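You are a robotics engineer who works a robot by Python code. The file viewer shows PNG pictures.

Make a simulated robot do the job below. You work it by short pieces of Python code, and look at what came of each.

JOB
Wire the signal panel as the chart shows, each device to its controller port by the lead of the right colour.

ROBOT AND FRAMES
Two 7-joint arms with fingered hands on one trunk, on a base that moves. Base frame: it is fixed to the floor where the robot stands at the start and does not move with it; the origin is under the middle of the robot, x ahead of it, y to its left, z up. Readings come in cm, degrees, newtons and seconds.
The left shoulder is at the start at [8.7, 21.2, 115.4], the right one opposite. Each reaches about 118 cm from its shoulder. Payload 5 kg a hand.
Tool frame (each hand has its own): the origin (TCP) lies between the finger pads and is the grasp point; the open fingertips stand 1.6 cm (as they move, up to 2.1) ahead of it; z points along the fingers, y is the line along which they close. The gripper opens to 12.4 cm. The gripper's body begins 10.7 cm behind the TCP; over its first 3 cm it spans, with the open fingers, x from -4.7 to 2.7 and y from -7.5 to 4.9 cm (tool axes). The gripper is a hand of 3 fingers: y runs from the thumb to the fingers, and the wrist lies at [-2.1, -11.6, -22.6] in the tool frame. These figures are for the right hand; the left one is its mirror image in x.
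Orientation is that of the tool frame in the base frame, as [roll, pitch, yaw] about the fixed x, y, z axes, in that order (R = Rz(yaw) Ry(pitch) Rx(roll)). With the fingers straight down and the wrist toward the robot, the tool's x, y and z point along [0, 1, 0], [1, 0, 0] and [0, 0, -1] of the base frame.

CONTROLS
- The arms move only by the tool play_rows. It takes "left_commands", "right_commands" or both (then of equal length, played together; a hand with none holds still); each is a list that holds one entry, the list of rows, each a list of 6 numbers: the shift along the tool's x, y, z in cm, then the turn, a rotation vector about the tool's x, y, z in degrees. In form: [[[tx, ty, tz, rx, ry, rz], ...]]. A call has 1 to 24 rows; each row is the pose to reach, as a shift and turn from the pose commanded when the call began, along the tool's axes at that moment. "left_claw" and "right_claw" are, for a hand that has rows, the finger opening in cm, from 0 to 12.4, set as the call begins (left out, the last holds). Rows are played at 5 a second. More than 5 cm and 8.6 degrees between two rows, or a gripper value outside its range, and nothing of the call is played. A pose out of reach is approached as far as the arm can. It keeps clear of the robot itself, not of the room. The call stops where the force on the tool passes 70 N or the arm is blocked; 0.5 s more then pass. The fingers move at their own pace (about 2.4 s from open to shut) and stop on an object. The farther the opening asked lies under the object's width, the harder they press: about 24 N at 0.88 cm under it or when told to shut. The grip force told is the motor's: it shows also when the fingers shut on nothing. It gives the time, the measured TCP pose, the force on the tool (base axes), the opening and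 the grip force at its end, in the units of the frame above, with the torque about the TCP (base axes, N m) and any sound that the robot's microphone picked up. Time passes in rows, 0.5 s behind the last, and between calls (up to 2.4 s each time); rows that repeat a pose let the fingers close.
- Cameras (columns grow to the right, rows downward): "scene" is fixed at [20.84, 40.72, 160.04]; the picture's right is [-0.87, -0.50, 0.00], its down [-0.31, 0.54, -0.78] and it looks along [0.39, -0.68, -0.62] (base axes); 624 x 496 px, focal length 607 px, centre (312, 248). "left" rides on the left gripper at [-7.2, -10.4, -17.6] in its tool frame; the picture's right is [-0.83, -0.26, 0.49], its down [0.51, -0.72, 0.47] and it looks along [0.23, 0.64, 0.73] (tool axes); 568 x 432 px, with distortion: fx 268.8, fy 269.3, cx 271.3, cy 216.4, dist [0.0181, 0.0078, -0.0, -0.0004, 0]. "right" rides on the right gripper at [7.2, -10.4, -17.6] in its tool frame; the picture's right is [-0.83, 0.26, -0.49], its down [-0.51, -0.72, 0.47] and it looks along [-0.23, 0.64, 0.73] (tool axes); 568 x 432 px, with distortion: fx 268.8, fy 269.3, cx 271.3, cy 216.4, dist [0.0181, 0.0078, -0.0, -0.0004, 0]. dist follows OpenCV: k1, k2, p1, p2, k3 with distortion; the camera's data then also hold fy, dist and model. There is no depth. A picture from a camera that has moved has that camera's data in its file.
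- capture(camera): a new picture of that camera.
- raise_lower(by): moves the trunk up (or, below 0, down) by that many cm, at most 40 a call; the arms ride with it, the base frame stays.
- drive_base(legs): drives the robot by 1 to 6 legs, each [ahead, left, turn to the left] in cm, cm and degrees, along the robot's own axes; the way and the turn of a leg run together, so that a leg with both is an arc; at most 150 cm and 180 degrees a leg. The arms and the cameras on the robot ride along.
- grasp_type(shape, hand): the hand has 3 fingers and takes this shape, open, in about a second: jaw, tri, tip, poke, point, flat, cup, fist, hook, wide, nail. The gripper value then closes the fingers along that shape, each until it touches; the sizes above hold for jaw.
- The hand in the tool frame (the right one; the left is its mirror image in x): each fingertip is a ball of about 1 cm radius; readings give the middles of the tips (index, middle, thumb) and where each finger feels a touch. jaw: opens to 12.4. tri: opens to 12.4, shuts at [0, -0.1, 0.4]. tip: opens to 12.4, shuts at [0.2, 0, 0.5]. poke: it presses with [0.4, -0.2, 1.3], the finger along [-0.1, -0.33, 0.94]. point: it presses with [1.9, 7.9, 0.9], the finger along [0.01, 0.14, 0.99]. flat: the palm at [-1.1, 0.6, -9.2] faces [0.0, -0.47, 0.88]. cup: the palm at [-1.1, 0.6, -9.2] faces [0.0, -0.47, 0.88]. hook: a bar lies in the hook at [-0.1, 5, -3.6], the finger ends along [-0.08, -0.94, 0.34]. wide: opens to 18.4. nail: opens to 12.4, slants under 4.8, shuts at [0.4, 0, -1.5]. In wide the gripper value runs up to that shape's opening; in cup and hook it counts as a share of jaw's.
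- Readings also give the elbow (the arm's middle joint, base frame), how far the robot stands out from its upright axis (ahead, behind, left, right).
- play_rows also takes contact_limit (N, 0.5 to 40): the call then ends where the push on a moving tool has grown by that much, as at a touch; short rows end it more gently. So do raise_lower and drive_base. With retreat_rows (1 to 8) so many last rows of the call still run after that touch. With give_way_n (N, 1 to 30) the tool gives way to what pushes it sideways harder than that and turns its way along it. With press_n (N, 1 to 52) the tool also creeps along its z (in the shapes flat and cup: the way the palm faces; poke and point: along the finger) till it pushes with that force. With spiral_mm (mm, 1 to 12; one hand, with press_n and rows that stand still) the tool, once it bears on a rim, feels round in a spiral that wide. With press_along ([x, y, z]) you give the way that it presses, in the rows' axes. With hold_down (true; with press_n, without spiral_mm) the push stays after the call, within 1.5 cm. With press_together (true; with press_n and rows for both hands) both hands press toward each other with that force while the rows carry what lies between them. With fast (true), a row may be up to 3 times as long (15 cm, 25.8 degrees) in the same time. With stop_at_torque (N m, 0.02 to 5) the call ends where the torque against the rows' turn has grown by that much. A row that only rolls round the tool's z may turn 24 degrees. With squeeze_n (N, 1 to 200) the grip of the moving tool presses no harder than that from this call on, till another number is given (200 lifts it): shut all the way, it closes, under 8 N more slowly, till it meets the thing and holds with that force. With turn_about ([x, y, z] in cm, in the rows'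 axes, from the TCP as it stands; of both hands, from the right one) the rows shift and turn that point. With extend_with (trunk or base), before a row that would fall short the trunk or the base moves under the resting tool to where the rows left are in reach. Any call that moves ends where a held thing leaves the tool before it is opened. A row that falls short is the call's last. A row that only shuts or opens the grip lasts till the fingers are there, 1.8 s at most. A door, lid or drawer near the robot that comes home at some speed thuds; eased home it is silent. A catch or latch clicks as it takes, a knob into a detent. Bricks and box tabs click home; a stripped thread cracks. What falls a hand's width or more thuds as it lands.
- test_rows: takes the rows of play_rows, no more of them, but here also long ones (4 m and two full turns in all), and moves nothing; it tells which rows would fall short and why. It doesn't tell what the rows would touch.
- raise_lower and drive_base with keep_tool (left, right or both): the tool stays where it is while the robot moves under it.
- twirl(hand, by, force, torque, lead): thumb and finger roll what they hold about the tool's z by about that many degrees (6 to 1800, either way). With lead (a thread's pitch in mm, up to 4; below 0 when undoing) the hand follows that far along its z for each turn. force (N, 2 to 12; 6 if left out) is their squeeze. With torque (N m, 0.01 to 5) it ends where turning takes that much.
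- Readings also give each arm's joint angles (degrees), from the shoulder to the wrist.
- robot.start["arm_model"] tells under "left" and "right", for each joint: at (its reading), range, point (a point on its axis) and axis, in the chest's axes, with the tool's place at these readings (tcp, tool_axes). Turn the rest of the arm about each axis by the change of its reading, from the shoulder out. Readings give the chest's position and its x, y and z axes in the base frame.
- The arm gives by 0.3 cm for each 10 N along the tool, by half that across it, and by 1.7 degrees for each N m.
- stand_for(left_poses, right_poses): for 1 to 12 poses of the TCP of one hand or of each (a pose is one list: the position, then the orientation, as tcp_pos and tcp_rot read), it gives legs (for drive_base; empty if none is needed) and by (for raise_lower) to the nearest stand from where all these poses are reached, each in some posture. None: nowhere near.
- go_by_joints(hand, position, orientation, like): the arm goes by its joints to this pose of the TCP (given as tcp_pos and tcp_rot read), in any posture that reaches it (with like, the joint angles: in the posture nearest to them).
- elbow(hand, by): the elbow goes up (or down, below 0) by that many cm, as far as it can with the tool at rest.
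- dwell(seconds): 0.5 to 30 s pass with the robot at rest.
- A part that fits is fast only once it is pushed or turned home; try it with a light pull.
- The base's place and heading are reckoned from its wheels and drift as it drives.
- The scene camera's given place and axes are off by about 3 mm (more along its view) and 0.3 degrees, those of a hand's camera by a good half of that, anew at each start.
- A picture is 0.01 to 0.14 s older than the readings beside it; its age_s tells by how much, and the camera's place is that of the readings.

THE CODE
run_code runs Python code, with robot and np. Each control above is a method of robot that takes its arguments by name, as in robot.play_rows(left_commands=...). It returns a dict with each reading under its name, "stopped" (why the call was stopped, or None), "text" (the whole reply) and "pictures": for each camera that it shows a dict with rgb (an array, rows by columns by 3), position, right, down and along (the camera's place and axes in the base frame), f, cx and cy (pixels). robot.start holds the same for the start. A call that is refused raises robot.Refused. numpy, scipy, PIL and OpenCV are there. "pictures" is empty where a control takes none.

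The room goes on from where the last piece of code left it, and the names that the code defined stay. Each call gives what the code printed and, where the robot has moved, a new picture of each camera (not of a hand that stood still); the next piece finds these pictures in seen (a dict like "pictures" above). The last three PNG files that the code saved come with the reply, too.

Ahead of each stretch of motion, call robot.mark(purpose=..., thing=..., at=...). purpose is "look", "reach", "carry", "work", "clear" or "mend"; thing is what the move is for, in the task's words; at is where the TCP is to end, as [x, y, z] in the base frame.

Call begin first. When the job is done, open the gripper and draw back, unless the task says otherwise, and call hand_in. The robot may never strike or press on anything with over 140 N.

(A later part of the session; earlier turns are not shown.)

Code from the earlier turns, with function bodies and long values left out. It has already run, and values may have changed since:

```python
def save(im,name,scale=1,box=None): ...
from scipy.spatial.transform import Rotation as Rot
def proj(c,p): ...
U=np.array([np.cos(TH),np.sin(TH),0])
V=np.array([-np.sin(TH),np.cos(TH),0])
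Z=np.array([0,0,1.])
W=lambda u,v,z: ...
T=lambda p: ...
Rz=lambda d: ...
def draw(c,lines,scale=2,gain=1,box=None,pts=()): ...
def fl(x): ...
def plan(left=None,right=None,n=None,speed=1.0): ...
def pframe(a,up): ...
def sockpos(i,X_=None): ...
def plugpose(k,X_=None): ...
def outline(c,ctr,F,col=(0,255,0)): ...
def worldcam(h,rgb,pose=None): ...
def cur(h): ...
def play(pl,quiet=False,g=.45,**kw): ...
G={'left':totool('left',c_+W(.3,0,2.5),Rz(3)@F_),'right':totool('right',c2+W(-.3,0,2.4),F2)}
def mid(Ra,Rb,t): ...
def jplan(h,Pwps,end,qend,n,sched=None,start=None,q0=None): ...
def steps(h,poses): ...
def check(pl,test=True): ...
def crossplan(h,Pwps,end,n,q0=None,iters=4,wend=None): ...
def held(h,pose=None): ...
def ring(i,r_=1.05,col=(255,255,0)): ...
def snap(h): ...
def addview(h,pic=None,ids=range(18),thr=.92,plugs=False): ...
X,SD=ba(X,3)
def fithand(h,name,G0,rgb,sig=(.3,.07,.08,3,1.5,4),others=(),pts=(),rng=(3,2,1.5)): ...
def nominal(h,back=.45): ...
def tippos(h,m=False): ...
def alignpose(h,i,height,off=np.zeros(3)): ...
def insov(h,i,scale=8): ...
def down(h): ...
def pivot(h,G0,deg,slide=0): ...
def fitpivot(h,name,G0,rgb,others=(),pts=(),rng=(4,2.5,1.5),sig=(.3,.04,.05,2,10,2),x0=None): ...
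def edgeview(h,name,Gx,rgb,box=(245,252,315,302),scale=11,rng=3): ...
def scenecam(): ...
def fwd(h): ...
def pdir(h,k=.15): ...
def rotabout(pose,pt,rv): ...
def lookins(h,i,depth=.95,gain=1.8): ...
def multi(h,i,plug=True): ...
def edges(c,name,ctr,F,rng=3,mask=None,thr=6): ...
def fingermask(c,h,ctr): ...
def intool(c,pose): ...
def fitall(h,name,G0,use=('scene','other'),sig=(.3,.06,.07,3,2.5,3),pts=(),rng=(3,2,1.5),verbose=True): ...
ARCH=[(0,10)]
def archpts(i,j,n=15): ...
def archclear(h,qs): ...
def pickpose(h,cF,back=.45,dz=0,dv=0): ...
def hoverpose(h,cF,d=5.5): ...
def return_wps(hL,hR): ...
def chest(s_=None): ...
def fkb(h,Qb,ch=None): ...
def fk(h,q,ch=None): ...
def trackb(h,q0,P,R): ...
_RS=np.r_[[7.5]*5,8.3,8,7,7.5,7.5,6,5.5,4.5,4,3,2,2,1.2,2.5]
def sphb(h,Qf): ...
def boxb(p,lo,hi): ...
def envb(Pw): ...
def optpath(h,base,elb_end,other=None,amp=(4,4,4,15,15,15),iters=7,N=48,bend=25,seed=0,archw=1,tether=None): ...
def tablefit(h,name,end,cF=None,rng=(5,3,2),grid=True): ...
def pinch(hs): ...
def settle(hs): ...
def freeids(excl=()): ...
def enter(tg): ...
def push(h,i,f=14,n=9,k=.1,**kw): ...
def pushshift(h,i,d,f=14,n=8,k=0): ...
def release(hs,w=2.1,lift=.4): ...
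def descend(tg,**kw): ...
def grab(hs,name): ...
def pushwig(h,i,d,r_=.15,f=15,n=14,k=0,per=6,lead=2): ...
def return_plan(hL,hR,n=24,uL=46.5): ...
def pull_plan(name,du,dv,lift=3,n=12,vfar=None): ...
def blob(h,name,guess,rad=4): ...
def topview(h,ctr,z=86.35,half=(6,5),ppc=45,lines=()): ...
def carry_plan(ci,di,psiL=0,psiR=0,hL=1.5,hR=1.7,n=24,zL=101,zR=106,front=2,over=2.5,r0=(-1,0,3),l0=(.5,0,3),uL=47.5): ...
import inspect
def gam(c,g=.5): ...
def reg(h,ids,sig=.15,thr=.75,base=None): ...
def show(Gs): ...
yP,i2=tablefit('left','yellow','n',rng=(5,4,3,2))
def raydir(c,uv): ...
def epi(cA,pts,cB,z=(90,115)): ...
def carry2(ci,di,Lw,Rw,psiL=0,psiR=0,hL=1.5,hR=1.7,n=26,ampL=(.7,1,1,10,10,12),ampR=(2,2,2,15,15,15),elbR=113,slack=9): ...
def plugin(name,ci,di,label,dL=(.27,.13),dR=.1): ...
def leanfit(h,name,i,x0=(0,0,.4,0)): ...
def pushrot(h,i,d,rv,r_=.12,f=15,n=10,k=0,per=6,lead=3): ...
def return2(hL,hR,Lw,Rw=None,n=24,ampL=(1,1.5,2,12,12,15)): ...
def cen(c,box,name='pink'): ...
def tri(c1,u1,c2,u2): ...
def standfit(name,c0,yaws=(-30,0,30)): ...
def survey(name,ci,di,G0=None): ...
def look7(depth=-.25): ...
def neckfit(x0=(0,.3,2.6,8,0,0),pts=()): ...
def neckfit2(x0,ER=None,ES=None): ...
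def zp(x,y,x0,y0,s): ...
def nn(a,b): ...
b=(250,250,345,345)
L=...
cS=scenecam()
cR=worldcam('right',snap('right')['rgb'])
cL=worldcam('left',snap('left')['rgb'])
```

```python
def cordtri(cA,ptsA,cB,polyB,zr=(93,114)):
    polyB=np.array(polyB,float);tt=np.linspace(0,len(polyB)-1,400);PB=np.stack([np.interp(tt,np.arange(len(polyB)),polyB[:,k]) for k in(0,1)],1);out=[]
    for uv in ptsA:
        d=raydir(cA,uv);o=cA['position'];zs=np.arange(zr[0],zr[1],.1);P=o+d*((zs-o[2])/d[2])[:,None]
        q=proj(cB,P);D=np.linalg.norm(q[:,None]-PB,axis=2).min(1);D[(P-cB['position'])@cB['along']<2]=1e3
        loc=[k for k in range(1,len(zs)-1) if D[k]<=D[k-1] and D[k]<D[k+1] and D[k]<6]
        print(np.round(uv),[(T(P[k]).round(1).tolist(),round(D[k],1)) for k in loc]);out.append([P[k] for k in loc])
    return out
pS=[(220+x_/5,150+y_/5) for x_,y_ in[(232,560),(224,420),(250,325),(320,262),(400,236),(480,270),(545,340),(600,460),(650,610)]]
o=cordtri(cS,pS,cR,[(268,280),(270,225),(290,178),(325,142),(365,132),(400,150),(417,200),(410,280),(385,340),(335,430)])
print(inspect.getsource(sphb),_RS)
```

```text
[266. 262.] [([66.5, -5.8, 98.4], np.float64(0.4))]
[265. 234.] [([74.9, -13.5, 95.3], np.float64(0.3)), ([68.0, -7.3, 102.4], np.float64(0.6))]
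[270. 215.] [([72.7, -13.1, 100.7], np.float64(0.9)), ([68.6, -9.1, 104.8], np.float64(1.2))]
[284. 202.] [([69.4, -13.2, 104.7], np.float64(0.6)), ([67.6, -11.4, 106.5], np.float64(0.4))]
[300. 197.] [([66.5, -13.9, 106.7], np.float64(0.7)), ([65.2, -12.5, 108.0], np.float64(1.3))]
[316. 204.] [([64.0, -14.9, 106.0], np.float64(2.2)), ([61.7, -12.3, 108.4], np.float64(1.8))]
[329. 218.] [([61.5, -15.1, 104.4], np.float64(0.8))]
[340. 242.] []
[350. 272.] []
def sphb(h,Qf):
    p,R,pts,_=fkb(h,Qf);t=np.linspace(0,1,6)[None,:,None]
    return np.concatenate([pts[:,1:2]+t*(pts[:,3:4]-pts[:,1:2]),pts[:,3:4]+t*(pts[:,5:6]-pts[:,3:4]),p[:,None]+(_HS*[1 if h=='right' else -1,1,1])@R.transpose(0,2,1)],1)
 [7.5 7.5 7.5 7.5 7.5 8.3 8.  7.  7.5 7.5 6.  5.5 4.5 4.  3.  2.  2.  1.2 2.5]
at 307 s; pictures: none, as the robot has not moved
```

```python
_arch0=archpts;REAL={}
def dens(P,n=17):
    P=np.array([W(*p) for p in P]);s=np.r_[0,np.cumsum(np.linalg.norm(np.diff(P,axis=0),axis=1))];t=np.linspace(0,s[-1],n);return np.stack([np.interp(t,s,P[:,k]) for k in range(3)],1)
REAL[(6,17)]=dens([(65.8,-4.75,92),(66.5,-5.8,98.4),(68,-7.3,102.4),(68.6,-9.1,104.8),(67.6,-11.4,106.5),(66,-13.3,107.3),(63.5,-14.6,106.3),(61.5,-15.1,104.4),(58,-14.5,101.5),(55,-13.3,98.3),(53.3,-12.35,95),(53.3,-12.35,92)])
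def archpts(i,j,n=15):return REAL[(i,j)] if (i,j) in REAL else _arch0(i,j,n)
_pick0=pickpose
def pickpose(h,cF,back=.45,dz=0,dv=0):
    p,R=_pick0(h,cF,back,dz,dv)
    if h=='right':
        M=Rot.from_rotvec(np.radians(4)*cF[1][:,0]).as_matrix();t=p+R@np.array([.14,-.03,.43]);p=t+M@(p-t)-Z*.13;R=M@R
    return p,R
X['plug'][('yellow','n')]=[T(yP[0])[0],T(yP[0])[1],X['plug'][('yellow','n')][2]]
hl=hoverpose('left',plugpose(('yellow','n')));hl=(hl[0]-V*2+Z*.5,Rz(-8)@hl[1]);hr=hoverpose('right',plugpose(('yellow','f')))
pl=return2(hl,hr,[(49.6,-12.9,93.2,.05,0),(46.5,-18,97,.25,-5),(47,-27,99.5,.6,-5),(51,-30,97.5,.9,0)],[(67.3,-10,97.5,0.02,0),(72,-21,98.5,.35,0),(80,-26.5,98,.8,0)],n=20)
```

```text
left cost 28 arch 0.4 hard 14.0 elbow z [117.0, 126.0, 140.0, 146.0, 134.0] q6 [-67.0, -51.0, -27.0, -23.0, -42.0] bump [  0.   1.   0.  -0.  -2. -12.]
right cost 20 arch 0.1 hard 3.6 elbow z [119.0, 122.0, 124.0, 124.0, 120.0] q6 [-27.0, -34.0, -35.0, -32.0, -33.0] bump [ 1. -0. -1. -9. -1. -4.]
left [[51, -12, 93], [48, -14, 95], [47, -17, 97], [47, -19, 99], [47, -22, 99], [47, -25, 100], [48, -27, 99], [49, -29, 99], [51, -30, 97], [53, -29, 94]]
right [[66, -6, 96], [68, -12, 98], [70, -16, 98], [72, -20, 98], [74, -22, 98], [76, -24, 98], [78, -26, 98], [80, -26, 98], [83, -27, 97], [87, -27, 92]]
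q4 [133. 136. 136. 131. 123. 115. 107.  98.  89.  78.]
left 20 (np.float64(2.3), np.float64(6.3)) err 0.0 margin [47, 34, 18, 7, 24, 48, 133] q [93, 12, -108, 76, 140, -53, -39] {'table': (5.1, 'hand', 19), 'panel': (1.5, 'hand', 0)}
right 20 (np.float64(3.1), np.float64(7.0)) err 0.0 margin [87, 60, 62, 43, 54, 80, 63] q [71, 37, -70, 71, 110, -35, -109] {'table': (3.9, 'hand', 19), 'panel': (4.5, 'hand', 0), 'chart': (3.6, 'hand', 18)}
arms (4.9, 'hand', 'cam', 15)
   ['every row is in reach']
at 307 s; pictures: scene
```

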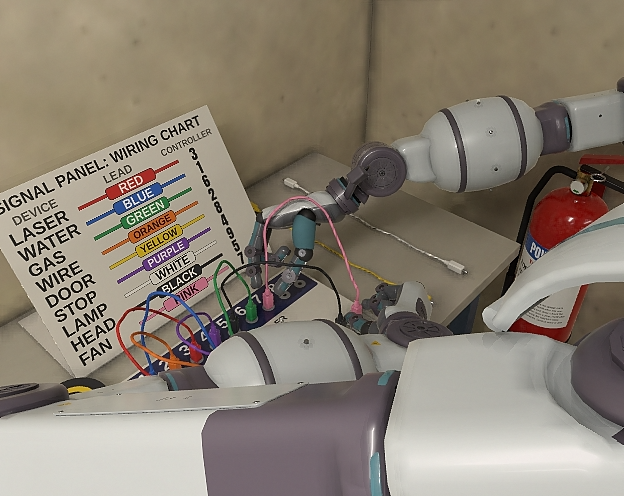

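```python
robot.mark(purpose='reach',thing='yellow lead',at=fl(hl[0]))
r=play(pl,g=.8,left_claw=2.0,right_claw=2.0)
nP,i1=tablefit('left','yellow','n',cF=blob('left','yellow',plugpose(('yellow','n')),rad=2),rng=(5,4,3,2))
fP,i2=tablefit('right','yellow','f',cF=blob('right','yellow',plugpose(('yellow','f')),rad=2),rng=(5,4,3,2))
save(np.hstack([i1,i2]),'a.png')
```

```text
stop: None t 312.7
  l tcp [ 53.24 -28.25  92.32] d [-0.12  0.29 -0.26] [-0.6  0.1  0.1] F [-0.6 -0.3 -0.3] w 1.97 gf 0.0 q [90, 13, -104, 76, 136, -55, -37] elb [ 55.  20. 125.]
  r tcp [ 87.79 -26.85  91.08] d [-0.14  0.01 -0.35] [ 0.1  0.2 -0.1] F [-0.1  0.3  0.2] w 2.25 gf 0.0 q [70, 36, -68, 71, 109, -36, -109] elb [ 32. -52. 115.]
left yellow moved [0.04 0.12 0.38] n 57 rms 0.24 at [ 49.47 -26.82  86.75]
right yellow moved [ 0.71  0.08 -2.8 ] n 43 rms 0.47 at [ 92.42 -26.21  86.75]
at 313 s; pictures: scene, right, left, a.png
```

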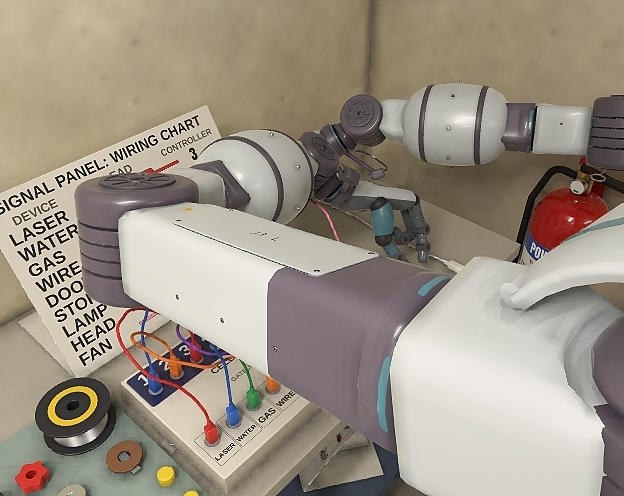

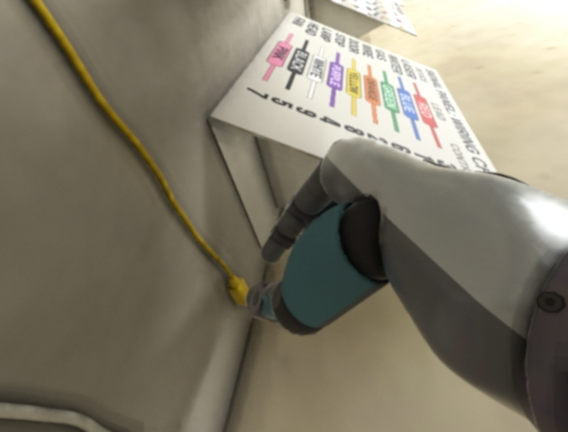

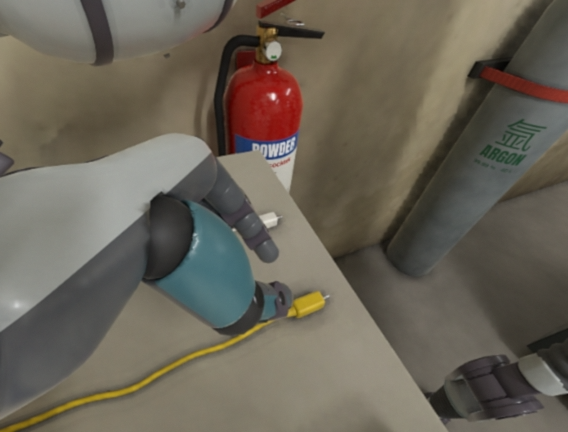

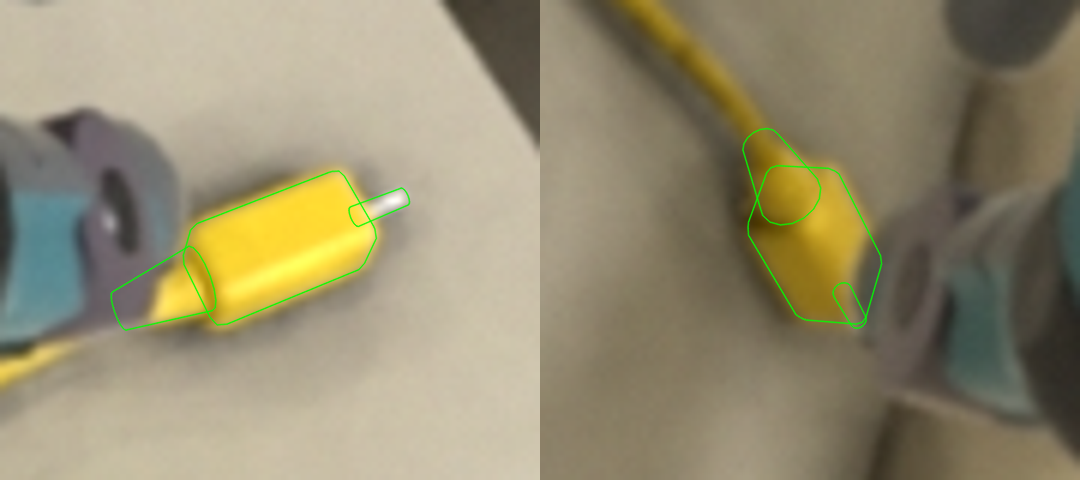

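```python
robot.mark(purpose='reach',thing='yellow lead, both plugs',at=fl(pickpose('left',nP)[0]))
w={}
for h,cF in(('left',nP),('right',fP)):
    e=pickpose(h,cF,back=.4 if h=='left' else .45,dz=.05);w[h]=[(e[0]+Z*1.5-fwd(h)*.4,e[1]),e]
pl=plan(**w,n=7);check(pl)
r=play(pl,g=.3,contact_limit=8)
if not r['stopped']: grab(['left','right'],'yellow')
```

```text
left 7 (np.float64(1.1), np.float64(2.1)) err 0.0 margin [79, 37, 39, 59, 29, 61, 136] q [89, 17, -108, 84, 132, -42, -31] {'table': (0.1, 'hand', 6)}
right 7 (np.float64(1.1), np.float64(0.7)) err 0.0 margin [99, 53, 79, 59, 54, 79, 59] q [70, 30, -67, 61, 110, -35, -113] {'table': (0.1, 'hand', 6), 'chart': (3.6, 'hand', 0)}
arms (8.1, 'hand', 'fore', 0)
   ['every row is in reach']
stop: None t 315.8
  l tcp [ 50.2  -26.65  87.6 ] d [-0.    0.24 -0.02] [ 0.3  0.4 -0.2] F [0.8 1.8 4.2] w 1.97 gf 0.2 q [89, 17, -109, 83, 134, -42, -32] elb [ 55.  23. 124.]
  r tcp [ 91.74 -26.2   87.69] d [-0.03 -0.02  0.09] [-0.1  0.1 -0.2] F [ 0.7 -0.3  0.4] w 2.25 gf 0.0 q [70, 30, -68, 60, 110, -34, -113] elb [ 35. -48. 113.]
   ['left_touch: [-, -, [0.69, -2.25, 1.48]]']
stop: None t 316.9
  l tcp [ 50.15 -26.66  87.63] d [-0.05  0.16  0.02] [ 0.2  0.3 -0.1] F [ 1.7 -2.2  3.5] w 1.93 gf 0.1 q [89, 17, -109, 83, 134, -42, -32] elb [ 55.  23. 124.]
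  r tcp [ 91.69 -26.08  87.58] d [-0.07  0.11 -0.05] [-0.2 -0.2 -0.1] F [-1.3  0.1  4.8] w 2.03 gf 0.1 q [70, 30, -68, 60, 110, -34, -113] elb [ 35. -48. 113.]
   ['left_mean force: [1.11, -0.75, 4.51]', 'left_touch: [-, -, [0.81, -2.21, 1.47]]', 'right_mean force: [-0.55, -0.02, 2.43]', 'right_touch: [-, -, [0.32, -2.47, 1.69]]']
stop: None t 318.8
  l tcp [ 50.18 -26.64  87.57] d [ 0.03  0.03 -0.06] [ 0. -0.  0.] F [0.6 0.2 3.9] w 1.16 gf 13.7 q [89, 17, -109, 83, 134, -43, -32] elb [ 55.  24. 123.]
  r tcp [ 91.71 -26.17  87.49] d [ 0.02 -0.09 -0.09] [0.3 0.1 0.1] F [ 1.  -1.1  4.6] w 0.92 gf 14.2 q [70, 30, -67, 60, 110, -35, -114] elb [ 35. -48. 113.]
   ['left_mean force: [-0.07, 0.02, 2.05]', 'left_touch: [[-0.3, 0.61, 0.49], -, [0.23, -1.22, 0.68]]', 'right_mean force: [0.56, 0.18, 2.93]', 'right_touch: [[0.32, 1.08, 0.76], -, [0.01, -0.51, 0.33]]']
[[[-0.37, 1.32, 0.53], [-0.15, -1.73, 0.34]], [[0.36, 1.45, 0.54], [-0.09, -1.33, 0.31]]]
left fit [ 0.   -0.06 -0.01  0.01 -0.16 -0.59] n [39] rms 0.56
right fit [-0.03  0.23  0.16  1.41  0.2   0.83] n [40] rms 1.02
at 319 s; pictures: scene, right, left, a.png
```

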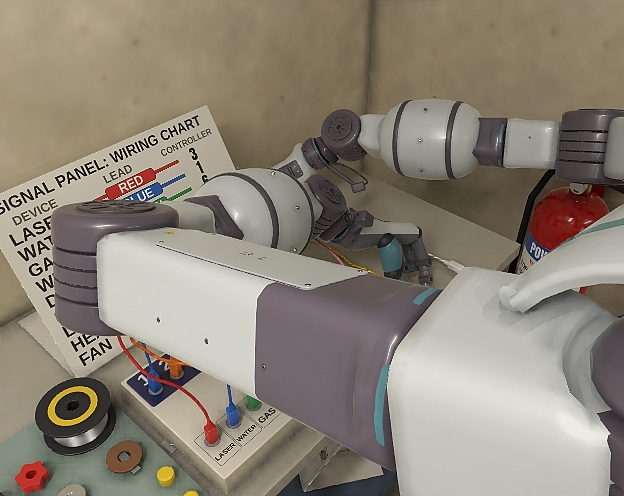

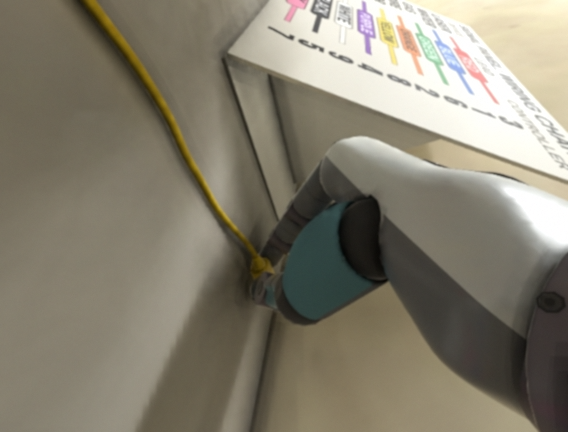

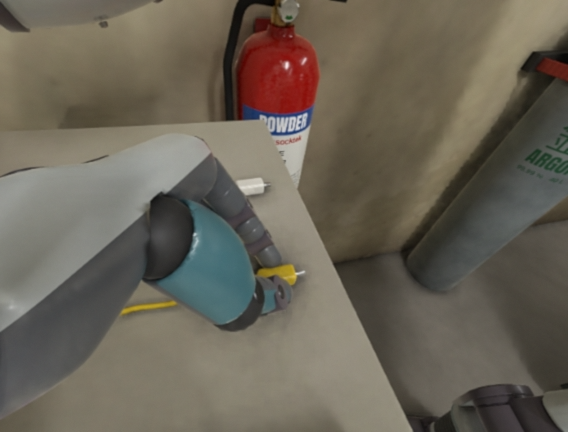

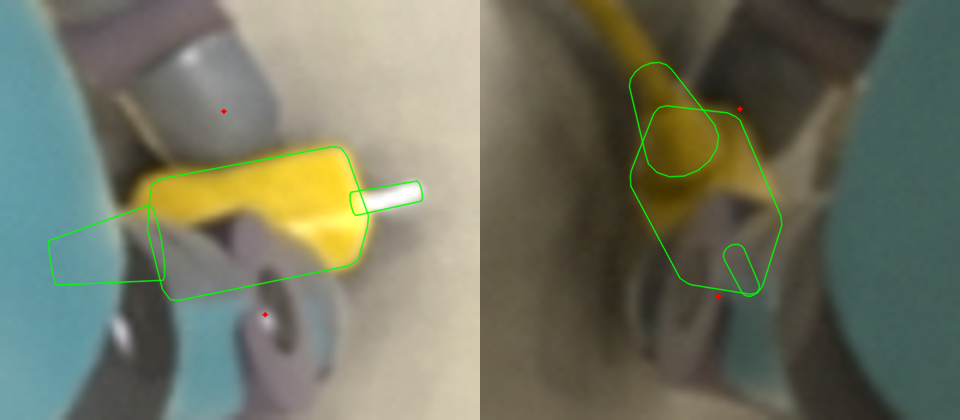

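```python
cS=scenecam();P=REAL[(6,17)];save(draw(cS,[(P[k],P[k+1],(0,255,0)) for k in range(len(P)-1)],5,1.2,(240,170,440,320)),'a.png')
pl=carry2(7,13,[(50,-26.6,91,.02,0),(47,-25.5,98,.25,0),(45.5,-18.5,104,.5,-6),(47.5,-7,103.5,.62,-12),(49.6,2.3,98,.85,-6)],
 [(90,-26.4,90.6,.02,0),(83,-27.5,99,.25,0),(74,-26,104.5,.6,0),(68,-20,100.5,.9,0),(66,-13,97,1,0)],n=24,slack=7,ampL=(.7,1,1,10,10,12),ampR=(2,2,2,12,12,12))
```

```text
left cost 147 arch -3.7 hard 16.2 elbow z [124.0, 137.0, 147.0, 147.0, 139.0, 126.0] q6 [-42.0, -38.0, -37.0, -25.0, -20.0, -41.0] bump [  0.   0.  -0.   4.  -0. -26.]
right cost 39 arch 0.1 hard 3.4 elbow z [114.0, 121.0, 127.0, 128.0, 126.0, 121.0] q6 [-34.0, -28.0, -32.0, -43.0, -41.0, -29.0] bump [  1.   1.  -1. -16.   3.   2.]
gap [41, 39, 37, 35, 34, 32, 31, 30, 30, 29, 24, 19]
left [[50, -27, 91], [49, -26, 95], [47, -26, 98], [46, -24, 101], [46, -21, 104], [46, -16, 104], [47, -11, 103], [48, -6, 103], [49, -1, 101], [50, 2, 98], [51, 3, 96], [52, 3, 95]]
right [[90, -26, 91], [86, -27, 95], [83, -28, 99], [81, -27, 101], [78, -27, 103], [76, -25, 104], [74, -24, 103], [72, -23, 102], [70, -21, 101], [68, -18, 99], [66, -13, 97], [65, -9, 95]]
q4 [ 87.  95. 101. 107. 116. 124. 129. 135. 140. 143. 143. 141.]
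left 24 (np.float64(2.7), np.float64(6.8)) err 0.0 margin [48, 35, 18, 0, 31, 64, 134] q [70, 62, -103, 141, -19, -51, 18] {'table': (1.2, 'hand', 0), 'panel': (3.4, 'hand', 23)}
right 24 (np.float64(3.1), np.float64(7.4)) err 0.0 margin [79, 55, 61, 34, 55, 71, 62] q [67, 48, -79, 110, 50, -29, 75] {'side': (4.6, 'up', 19), 'table': (1.2, 'hand', 0), 'panel': (3.4, 'hand', 23), 'chart': (3.4, 'hand', 2), 'ext': (4.8, 'up', 23)}
arms (9.5, 'hand', 'cam', 6)
   ['every row is in reach']
at 319 s; pictures: scene, a.png
```

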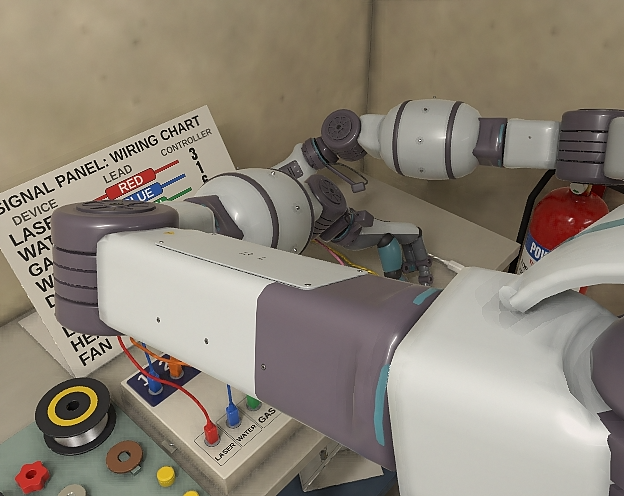

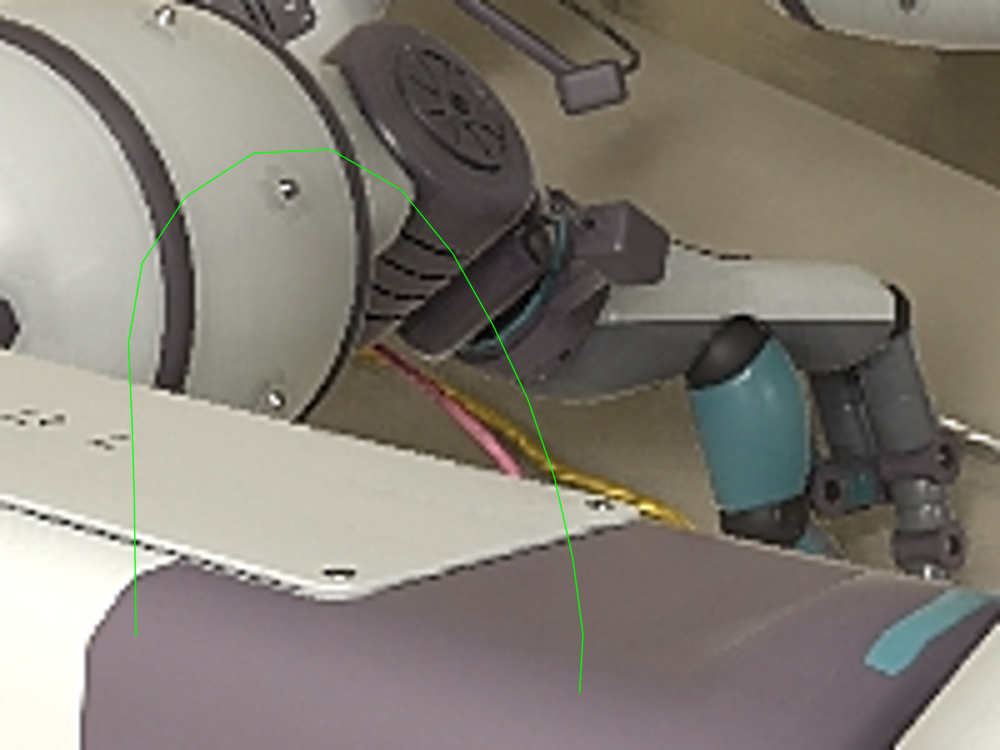

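```python
pl=carry2(7,13,[(50,-26.6,91,.02,0),(47,-25.5,98,.25,0),(45.5,-18.5,104,.5,-6),(47.7,-7,103.5,.6,-13),(49.8,2.3,98,.81,-8)],
 [(90,-26.5,90.6,.02,0),(83,-27.8,99,.25,0),(74,-26,105,.6,0),(68,-20,101.5,.9,0),(66,-13,97.7,1,0)],hR=3.2,n=24,slack=7,ampL=(.7,1,1,10,10,12),ampR=(2,2,2,12,12,12))
if max(steps(h,pl[h])[1] for h in pl)<8.45:
    robot.mark(purpose='carry',thing='yellow lead to DOOR and port 8',at=fl(pl['left'][-1][0]))
    r=play(pl,g=.8)
    if not r['stopped']:survey('yellow',7,13,G0=G['right'])
```

```text
left cost 138 arch -3.7 hard 16.2 elbow z [124.0, 137.0, 147.0, 150.0, 138.0, 126.0] q6 [-42.0, -35.0, -30.0, -17.0, -24.0, -42.0] bump [  0.   0.  -0.   1.  -1. -20.]
right cost 44 arch -0.3 hard 3.6 elbow z [114.0, 122.0, 127.0, 128.0, 126.0, 121.0] q6 [-34.0, -27.0, -34.0, -47.0, -45.0, -32.0] bump [  0.   0.  -1. -19.   4.  -1.]
gap [41, 38, 37, 35, 33, 32, 31, 31, 30, 30, 24, 19]
left [[50, -27, 91], [49, -26, 95], [47, -26, 98], [46, -24, 101], [46, -20, 104], [46, -15, 104], [47, -10, 103], [48, -4, 102], [49, 0, 100], [50, 3, 97], [51, 3, 95], [52, 3, 95]]
right [[90, -27, 91], [86, -28, 95], [83, -28, 99], [80, -28, 101], [78, -27, 103], [76, -26, 104], [74, -25, 104], [72, -23, 103], [70, -21, 102], [68, -18, 100], [66, -13, 98], [65, -9, 96]]
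q4 [ 88.  96. 103. 110. 120. 127. 132. 137. 141. 143. 142. 141.]
left 24 (np.float64(2.8), np.float64(6.5)) err 0.01 margin [44, 39, 14, 1, 31, 63, 142] q [73, 62, -107, 141, -20, -52, 20] {'table': (1.2, 'hand', 0), 'panel': (3.4, 'hand', 23)}
right 24 (np.float64(3.1), np.float64(7.5)) err 0.0 margin [80, 55, 61, 33, 55, 66, 62] q [67, 49, -76, 111, 51, -31, 74] {'side': (4.7, 'fore', 19), 'table': (1.2, 'hand', 0), 'panel': (4.9, 'hand', 23), 'chart': (3.6, 'hand', 2), 'ext': (4.7, 'fore', 23)}
arms (9.5, 'hand', 'cam', 6)
   ['every row is in reach']
stop: None t 324.6
  l tcp [52.29  2.7  94.44] d [-0.03 -0.14 -0.15] [-0.1 -0.4 -0.1] F [-0.3  0.3 -0.3] w 1.25 gf 6.2 q [69, 62, -103, 141, -20, -52, 18] elb [ 36.  57. 121.]
  r tcp [65.46 -9.46 95.99] d [ 0.03 -0.09 -0.09] [-0.2  0.2  0.2] F [ 0.4  0.5 -0.3] w 0.52 gf 6.6 q [66, 48, -75, 111, 53, -32, 72] elb [ 24. -59. 115.]
   ['left_touch: [[-0.16, 0.62, 0.49], -, [-0.02, -0.78, 0.54]]', 'right_touch: [[0.19, 0.9, 0.54], -, [0.02, -0.47, 0.36]]']
left sockets [13] hand err [-0.01  0.02 -0.06] [0. 0. 0.] res 0.4
left fit [-0.01 -0.02 -0.01  0.56 -0.91 -0.54] sd [1.8 1.4 0.9] hand err [ 0.02 -0.04  0.04] n [39, 11] rms 0.58
no sockets
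right fit [ 0.28 -0.02 -0.1  -0.08  0.07  0.01] sd [2.5 1.  1.2] hand err [-0.   -0.01  0.01] n [25, 20, 3] rms 0.66
left tip [-0.04 -0.08  1.35] axis [-0.01  0.01 -1.  ] est-meas [ 0.    0.03 -0.01]
right tip [-0.01  0.01  2.86] axis [-0. -0. -1.] est-meas [-0.01  0.01  0.03]
at 325 s; pictures: scene, right, left, a.png
```

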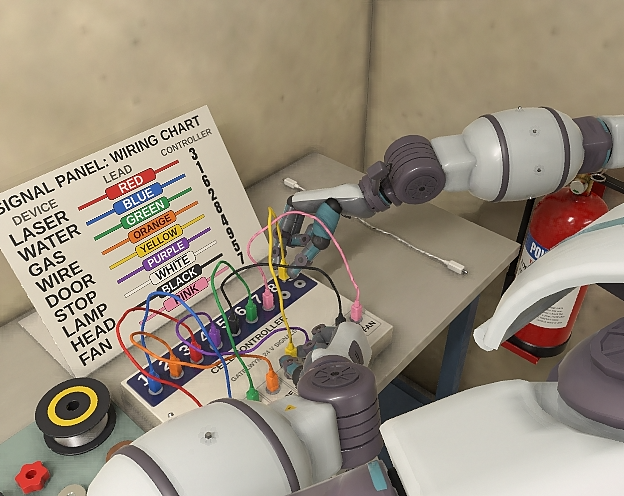

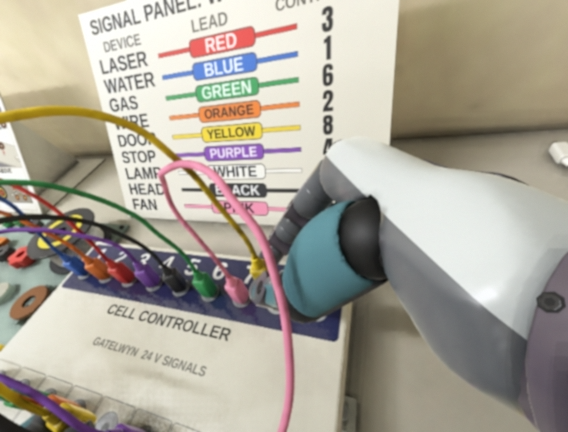

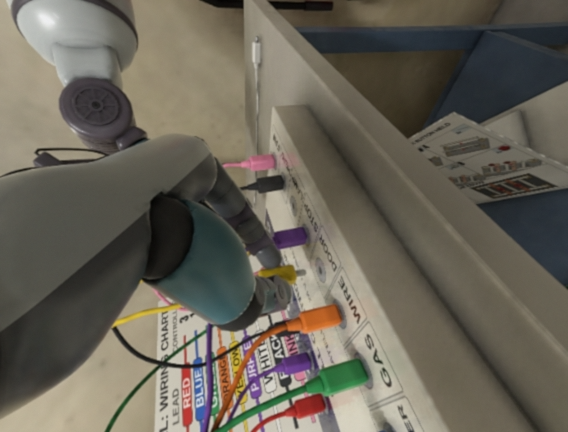

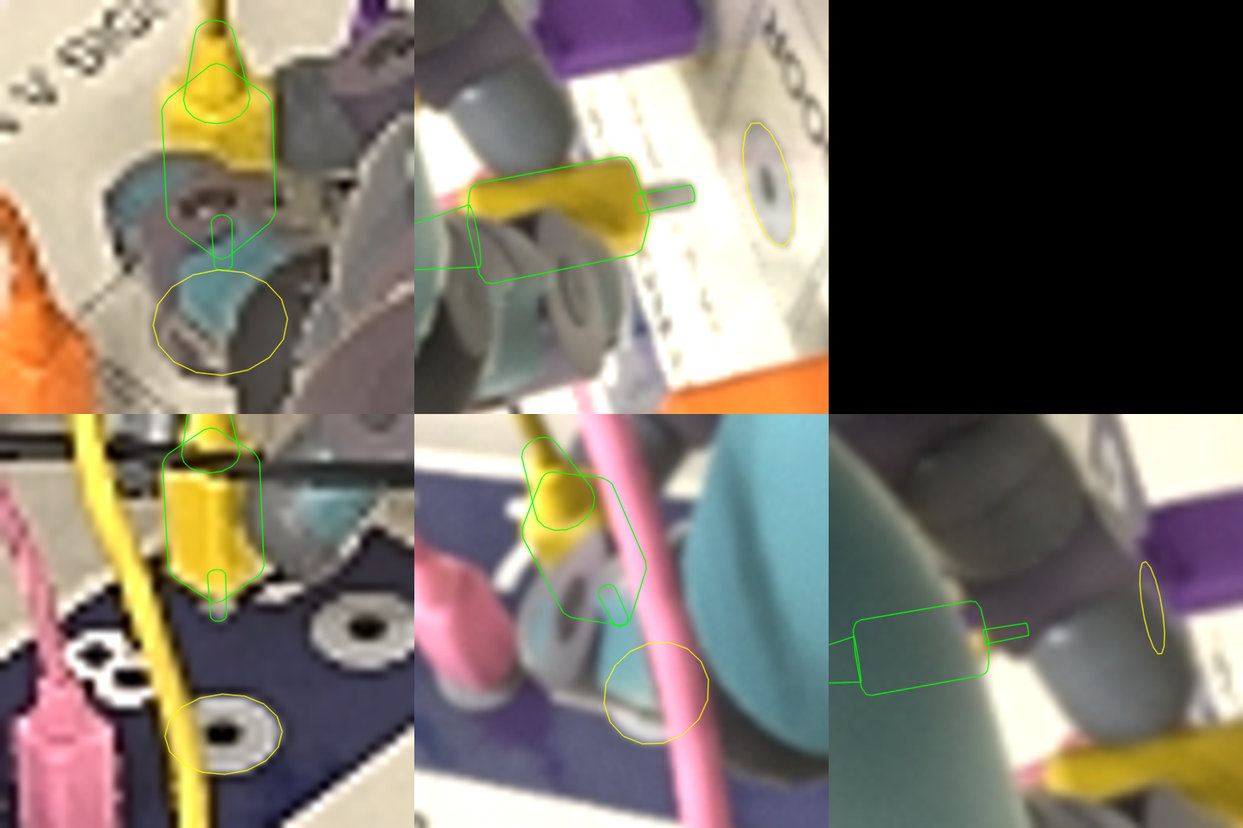

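```python
def enter(tg):
    pl={}
    for h,i in tg.items():
        z0=max(T(tippos(h)-sockpos(i))[2],.6)
        pl[h]=[alignpose(h,i,z) for z in(z0*.7,z0*.35,.2,0,-.12)]
    return play(pl,g=.15)
def plugin(name,ci,di,label):
    robot.mark(purpose='work',thing=label,at=fl(alignpose('left',di,-.95)[0]))
    enter({'left':di,'right':ci})
    okL=pushrot('left',di,fwd('left')*.24+V*.15,-U*3.5,r_=.14,n=12,k=.07,f=14.5)
    okR=False
    if okL:
        robot.mark(purpose='work',thing=label,at=fl(alignpose('right',ci,-.95)[0]))
        okR=pushwig('right',ci,fwd('right')*.12,r_=.14,n=11,k=.07,lead=3,f=14)
    save(np.vstack([lookins('left',di),lookins('right',ci)]),'a.png',.85)
    return okL,okR
print(plugin('yellow',7,13,'yellow plugs into DOOR and port 8'))
```

```text
stop: None t 326.4
  l tcp [52.27  2.76 93.08] d [-0.03 -0.08  0.12] [-0.   0.1  0. ] F [-1.2  0.3  2.1] w 1.28 gf 9.7 q [68, 62, -104, 139, -23, -51, 20] elb [ 36.  57. 120.]
  r tcp [65.46 -9.45 93.11] d [0.   0.02 0.07] [ 0.2  0.1 -0.1] F [ 0.1 -0.3  0.4] w 0.52 gf 6.4 q [63, 47, -75, 109, 51, -30, 71] elb [ 23. -58. 114.]
   ['left_touch: [[-0.18, 0.49, 0.56], -, [0.13, -0.81, 0.64]]', 'right_touch: [[0.15, 0.91, 0.54], -, [0.04, -0.44, 0.35]]']
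left push: tip [ 0.49 -0.25 -1.56] F [ 0.1 -0.7  1.6] gf 11.0 ['stopped in row 9 (left hand): the held thing left the tool; the commanded pose is now the measured one'] [[-0.42, 0.44, 0.41], [-0.01, -0.8, 0.2]]
(False, False)
at 329 s; pictures: scene, right, left, a.png
```

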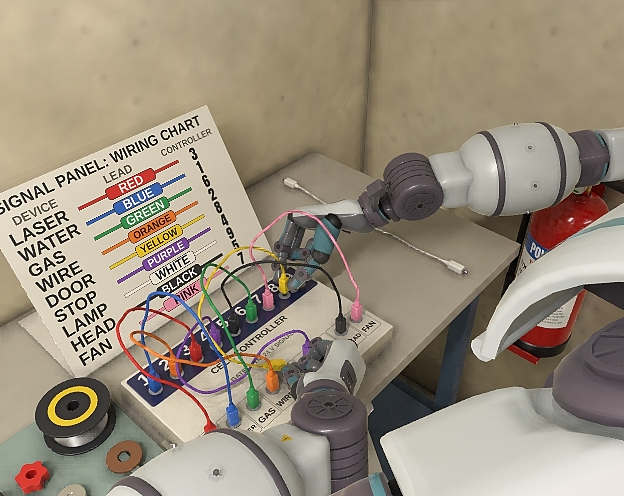

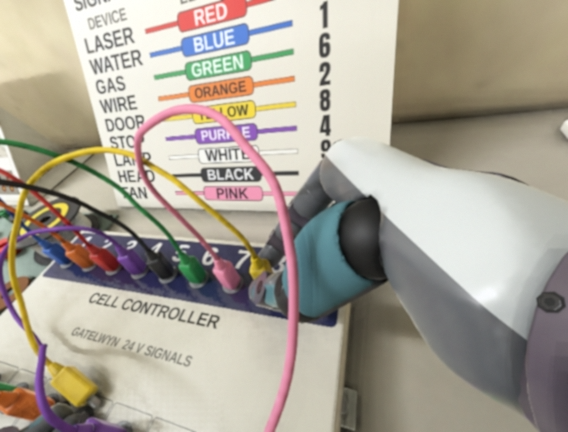

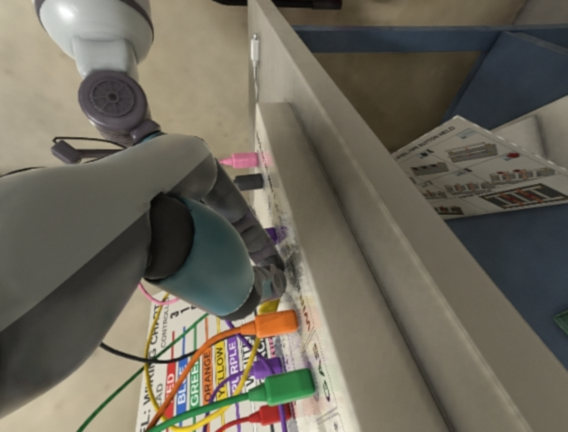

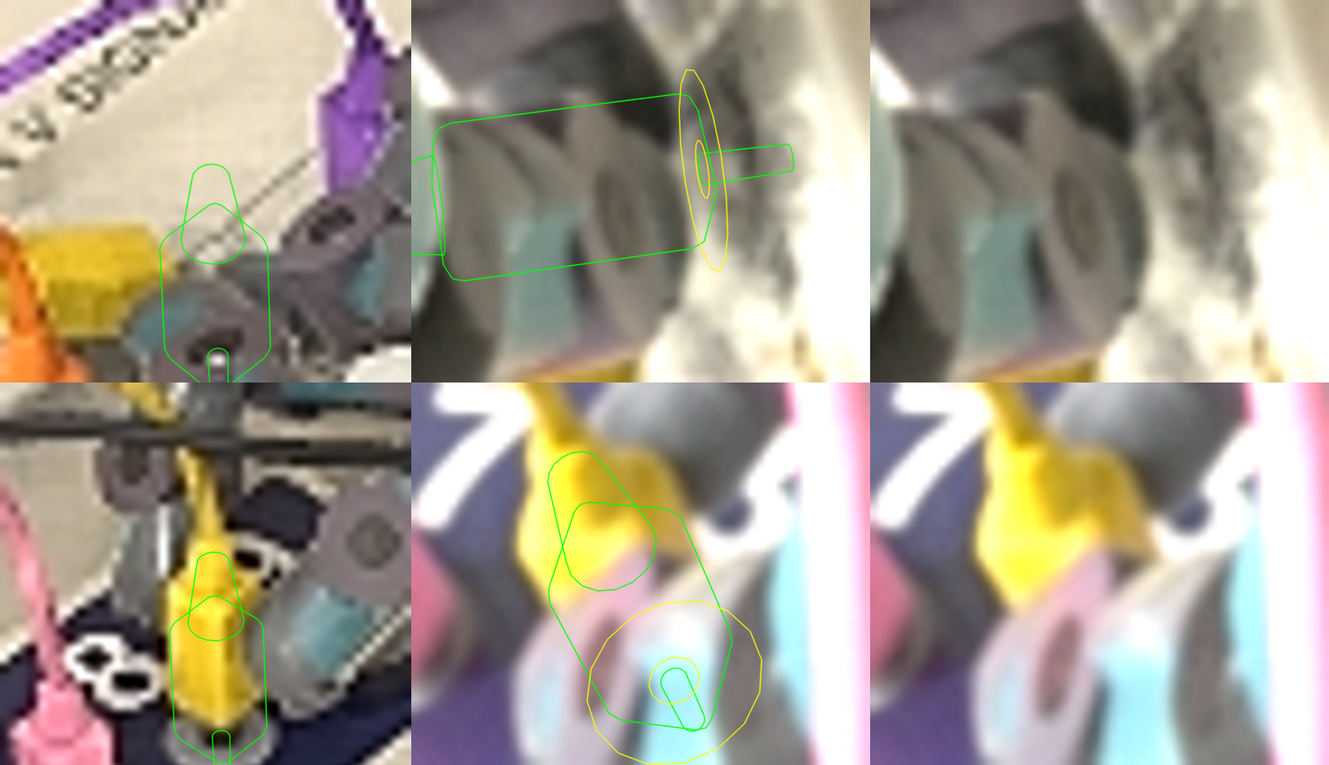

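```python
cR=worldcam('right',snap('right')['rgb']);cL=worldcam('left',snap('left')['rgb']);cS=scenecam()
save(draw(cS,[],6,1.1,(160,230,370,420)),'a.png');save(draw(cR,[],5,1.2,(0,230,220,432)),'b.png');save(draw(cL,[],5,1.3,(130,230,340,432)),'c.png')
print(T(cur('left')[0]),T(cR['position']),T(cL['position']))
```

```text
[52.8   2.77 91.52] [ 55.23 -16.93 110.85] [34.23 13.46 94.37]
at 329 s; pictures: a.png, b.png, c.png
```

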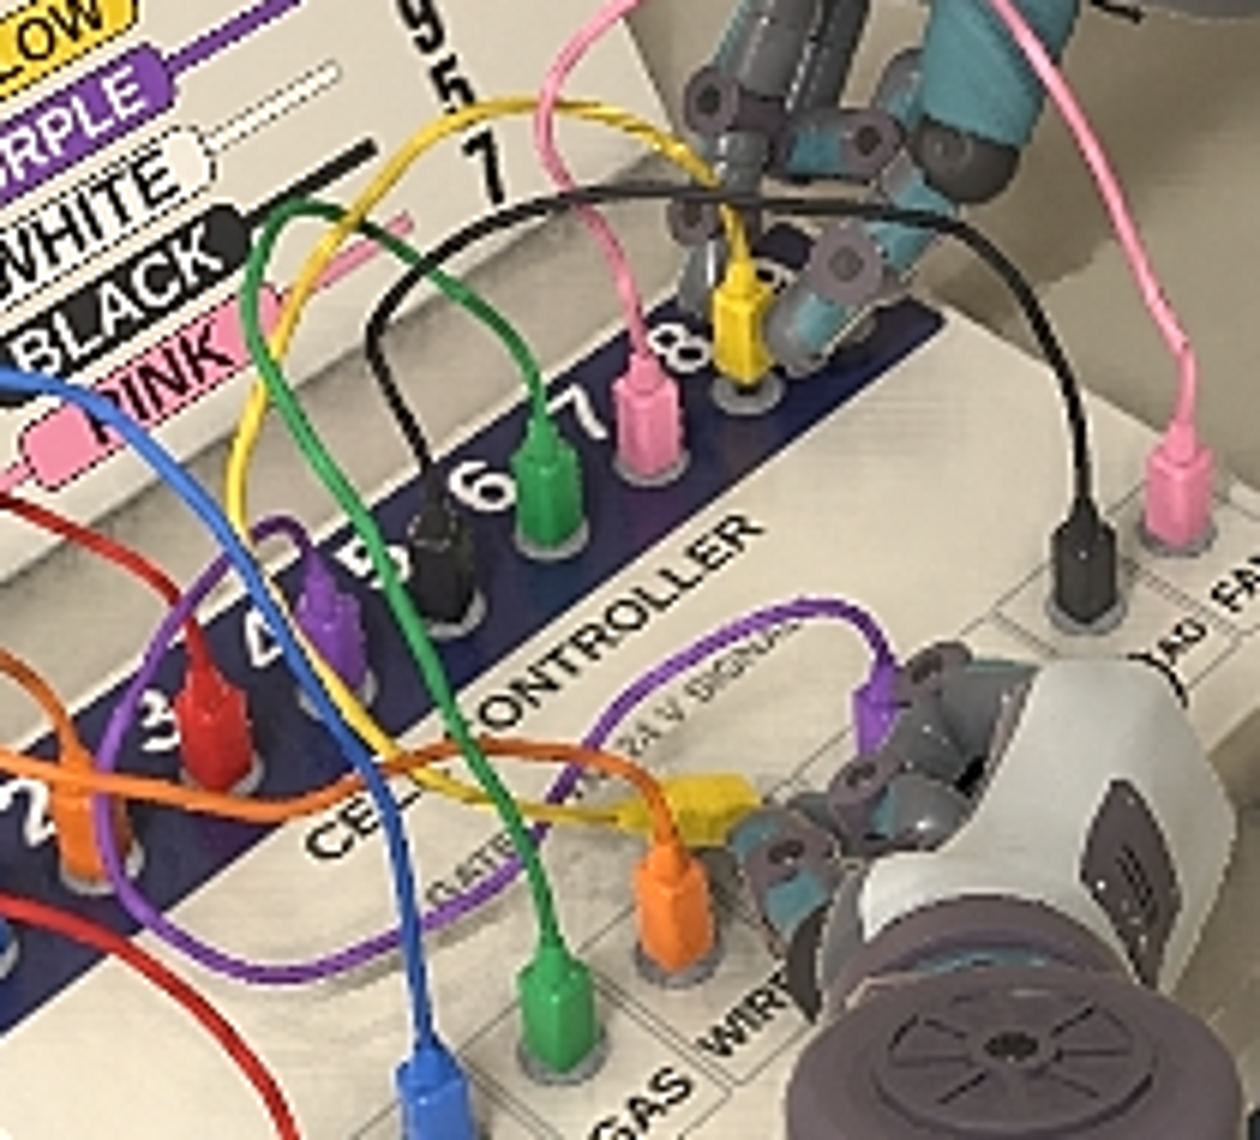

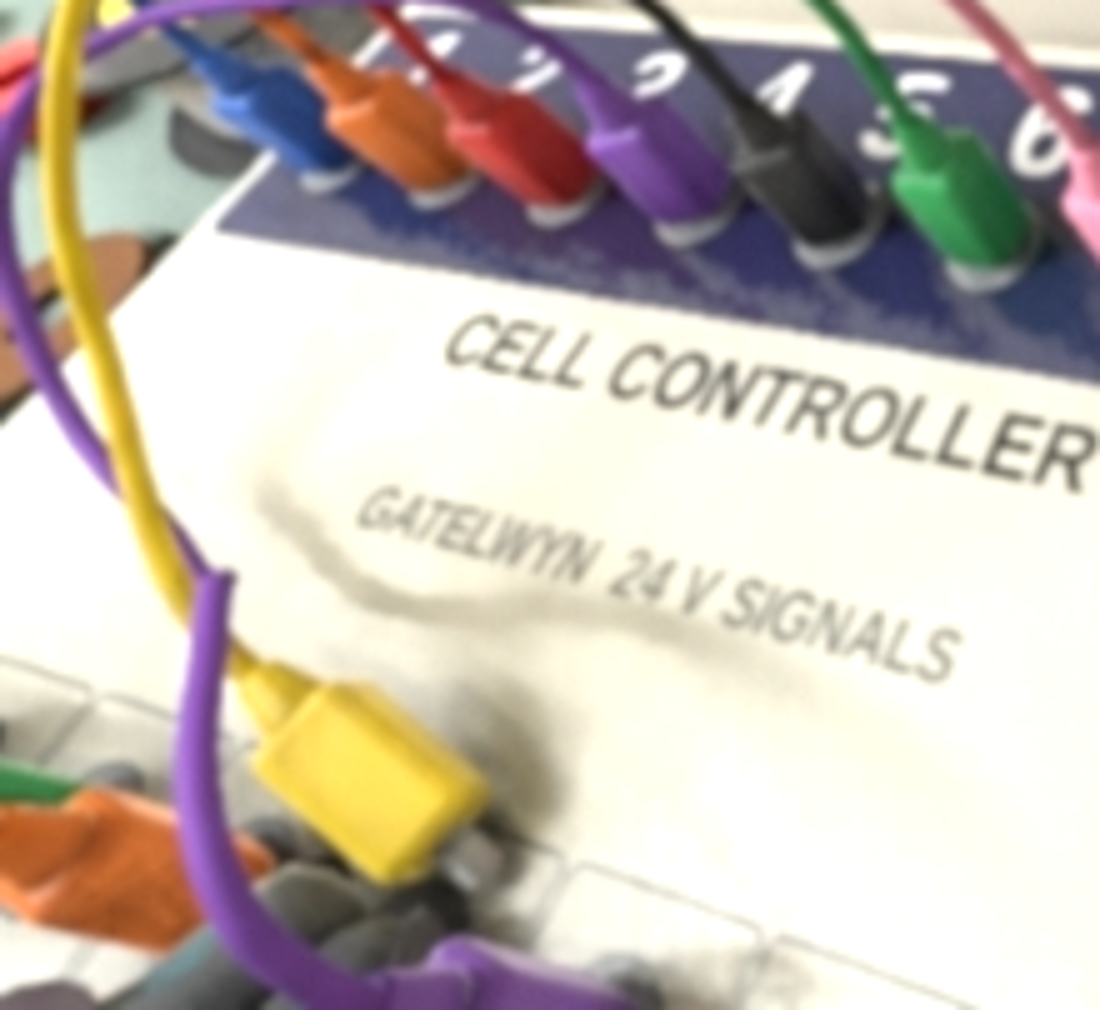

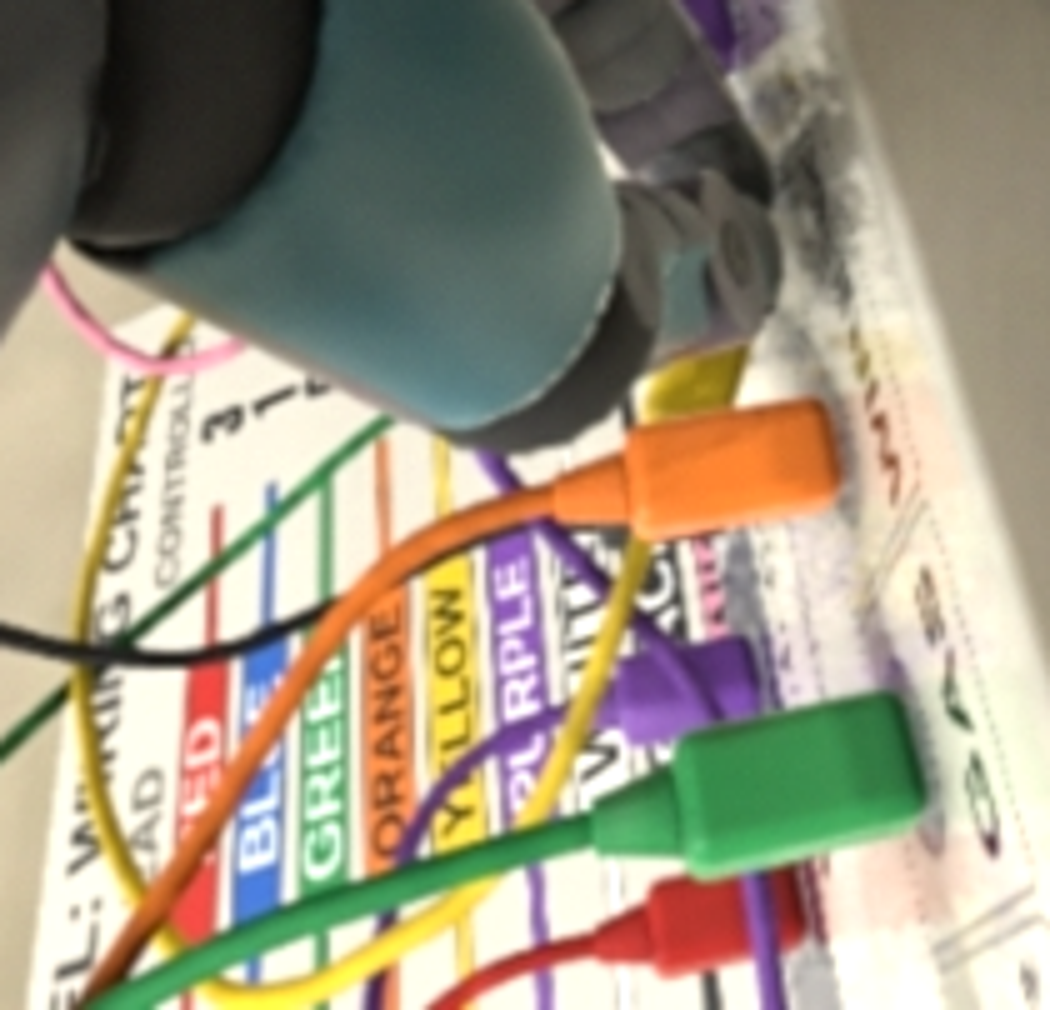

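```python
robot.mark(purpose='work',thing='yellow plug into port 8',at=fl(alignpose('right',7,-.95)[0]))
okR=pushwig('right',7,fwd('right')*.05,r_=.13,n=11,k=.04,lead=3,f=14)
print(okR);save(lookins('right',7),'a.png')
```

```text
right push: tip [ 0.1  -0.08 -1.19] F [-0.4 -2.3 12.8] gf 14.5 ['heard: snap'] [[0.41, 1.43, 0.5], [-0.04, -1.3, 0.4]]
True
at 331 s; pictures: scene, right, a.png
```

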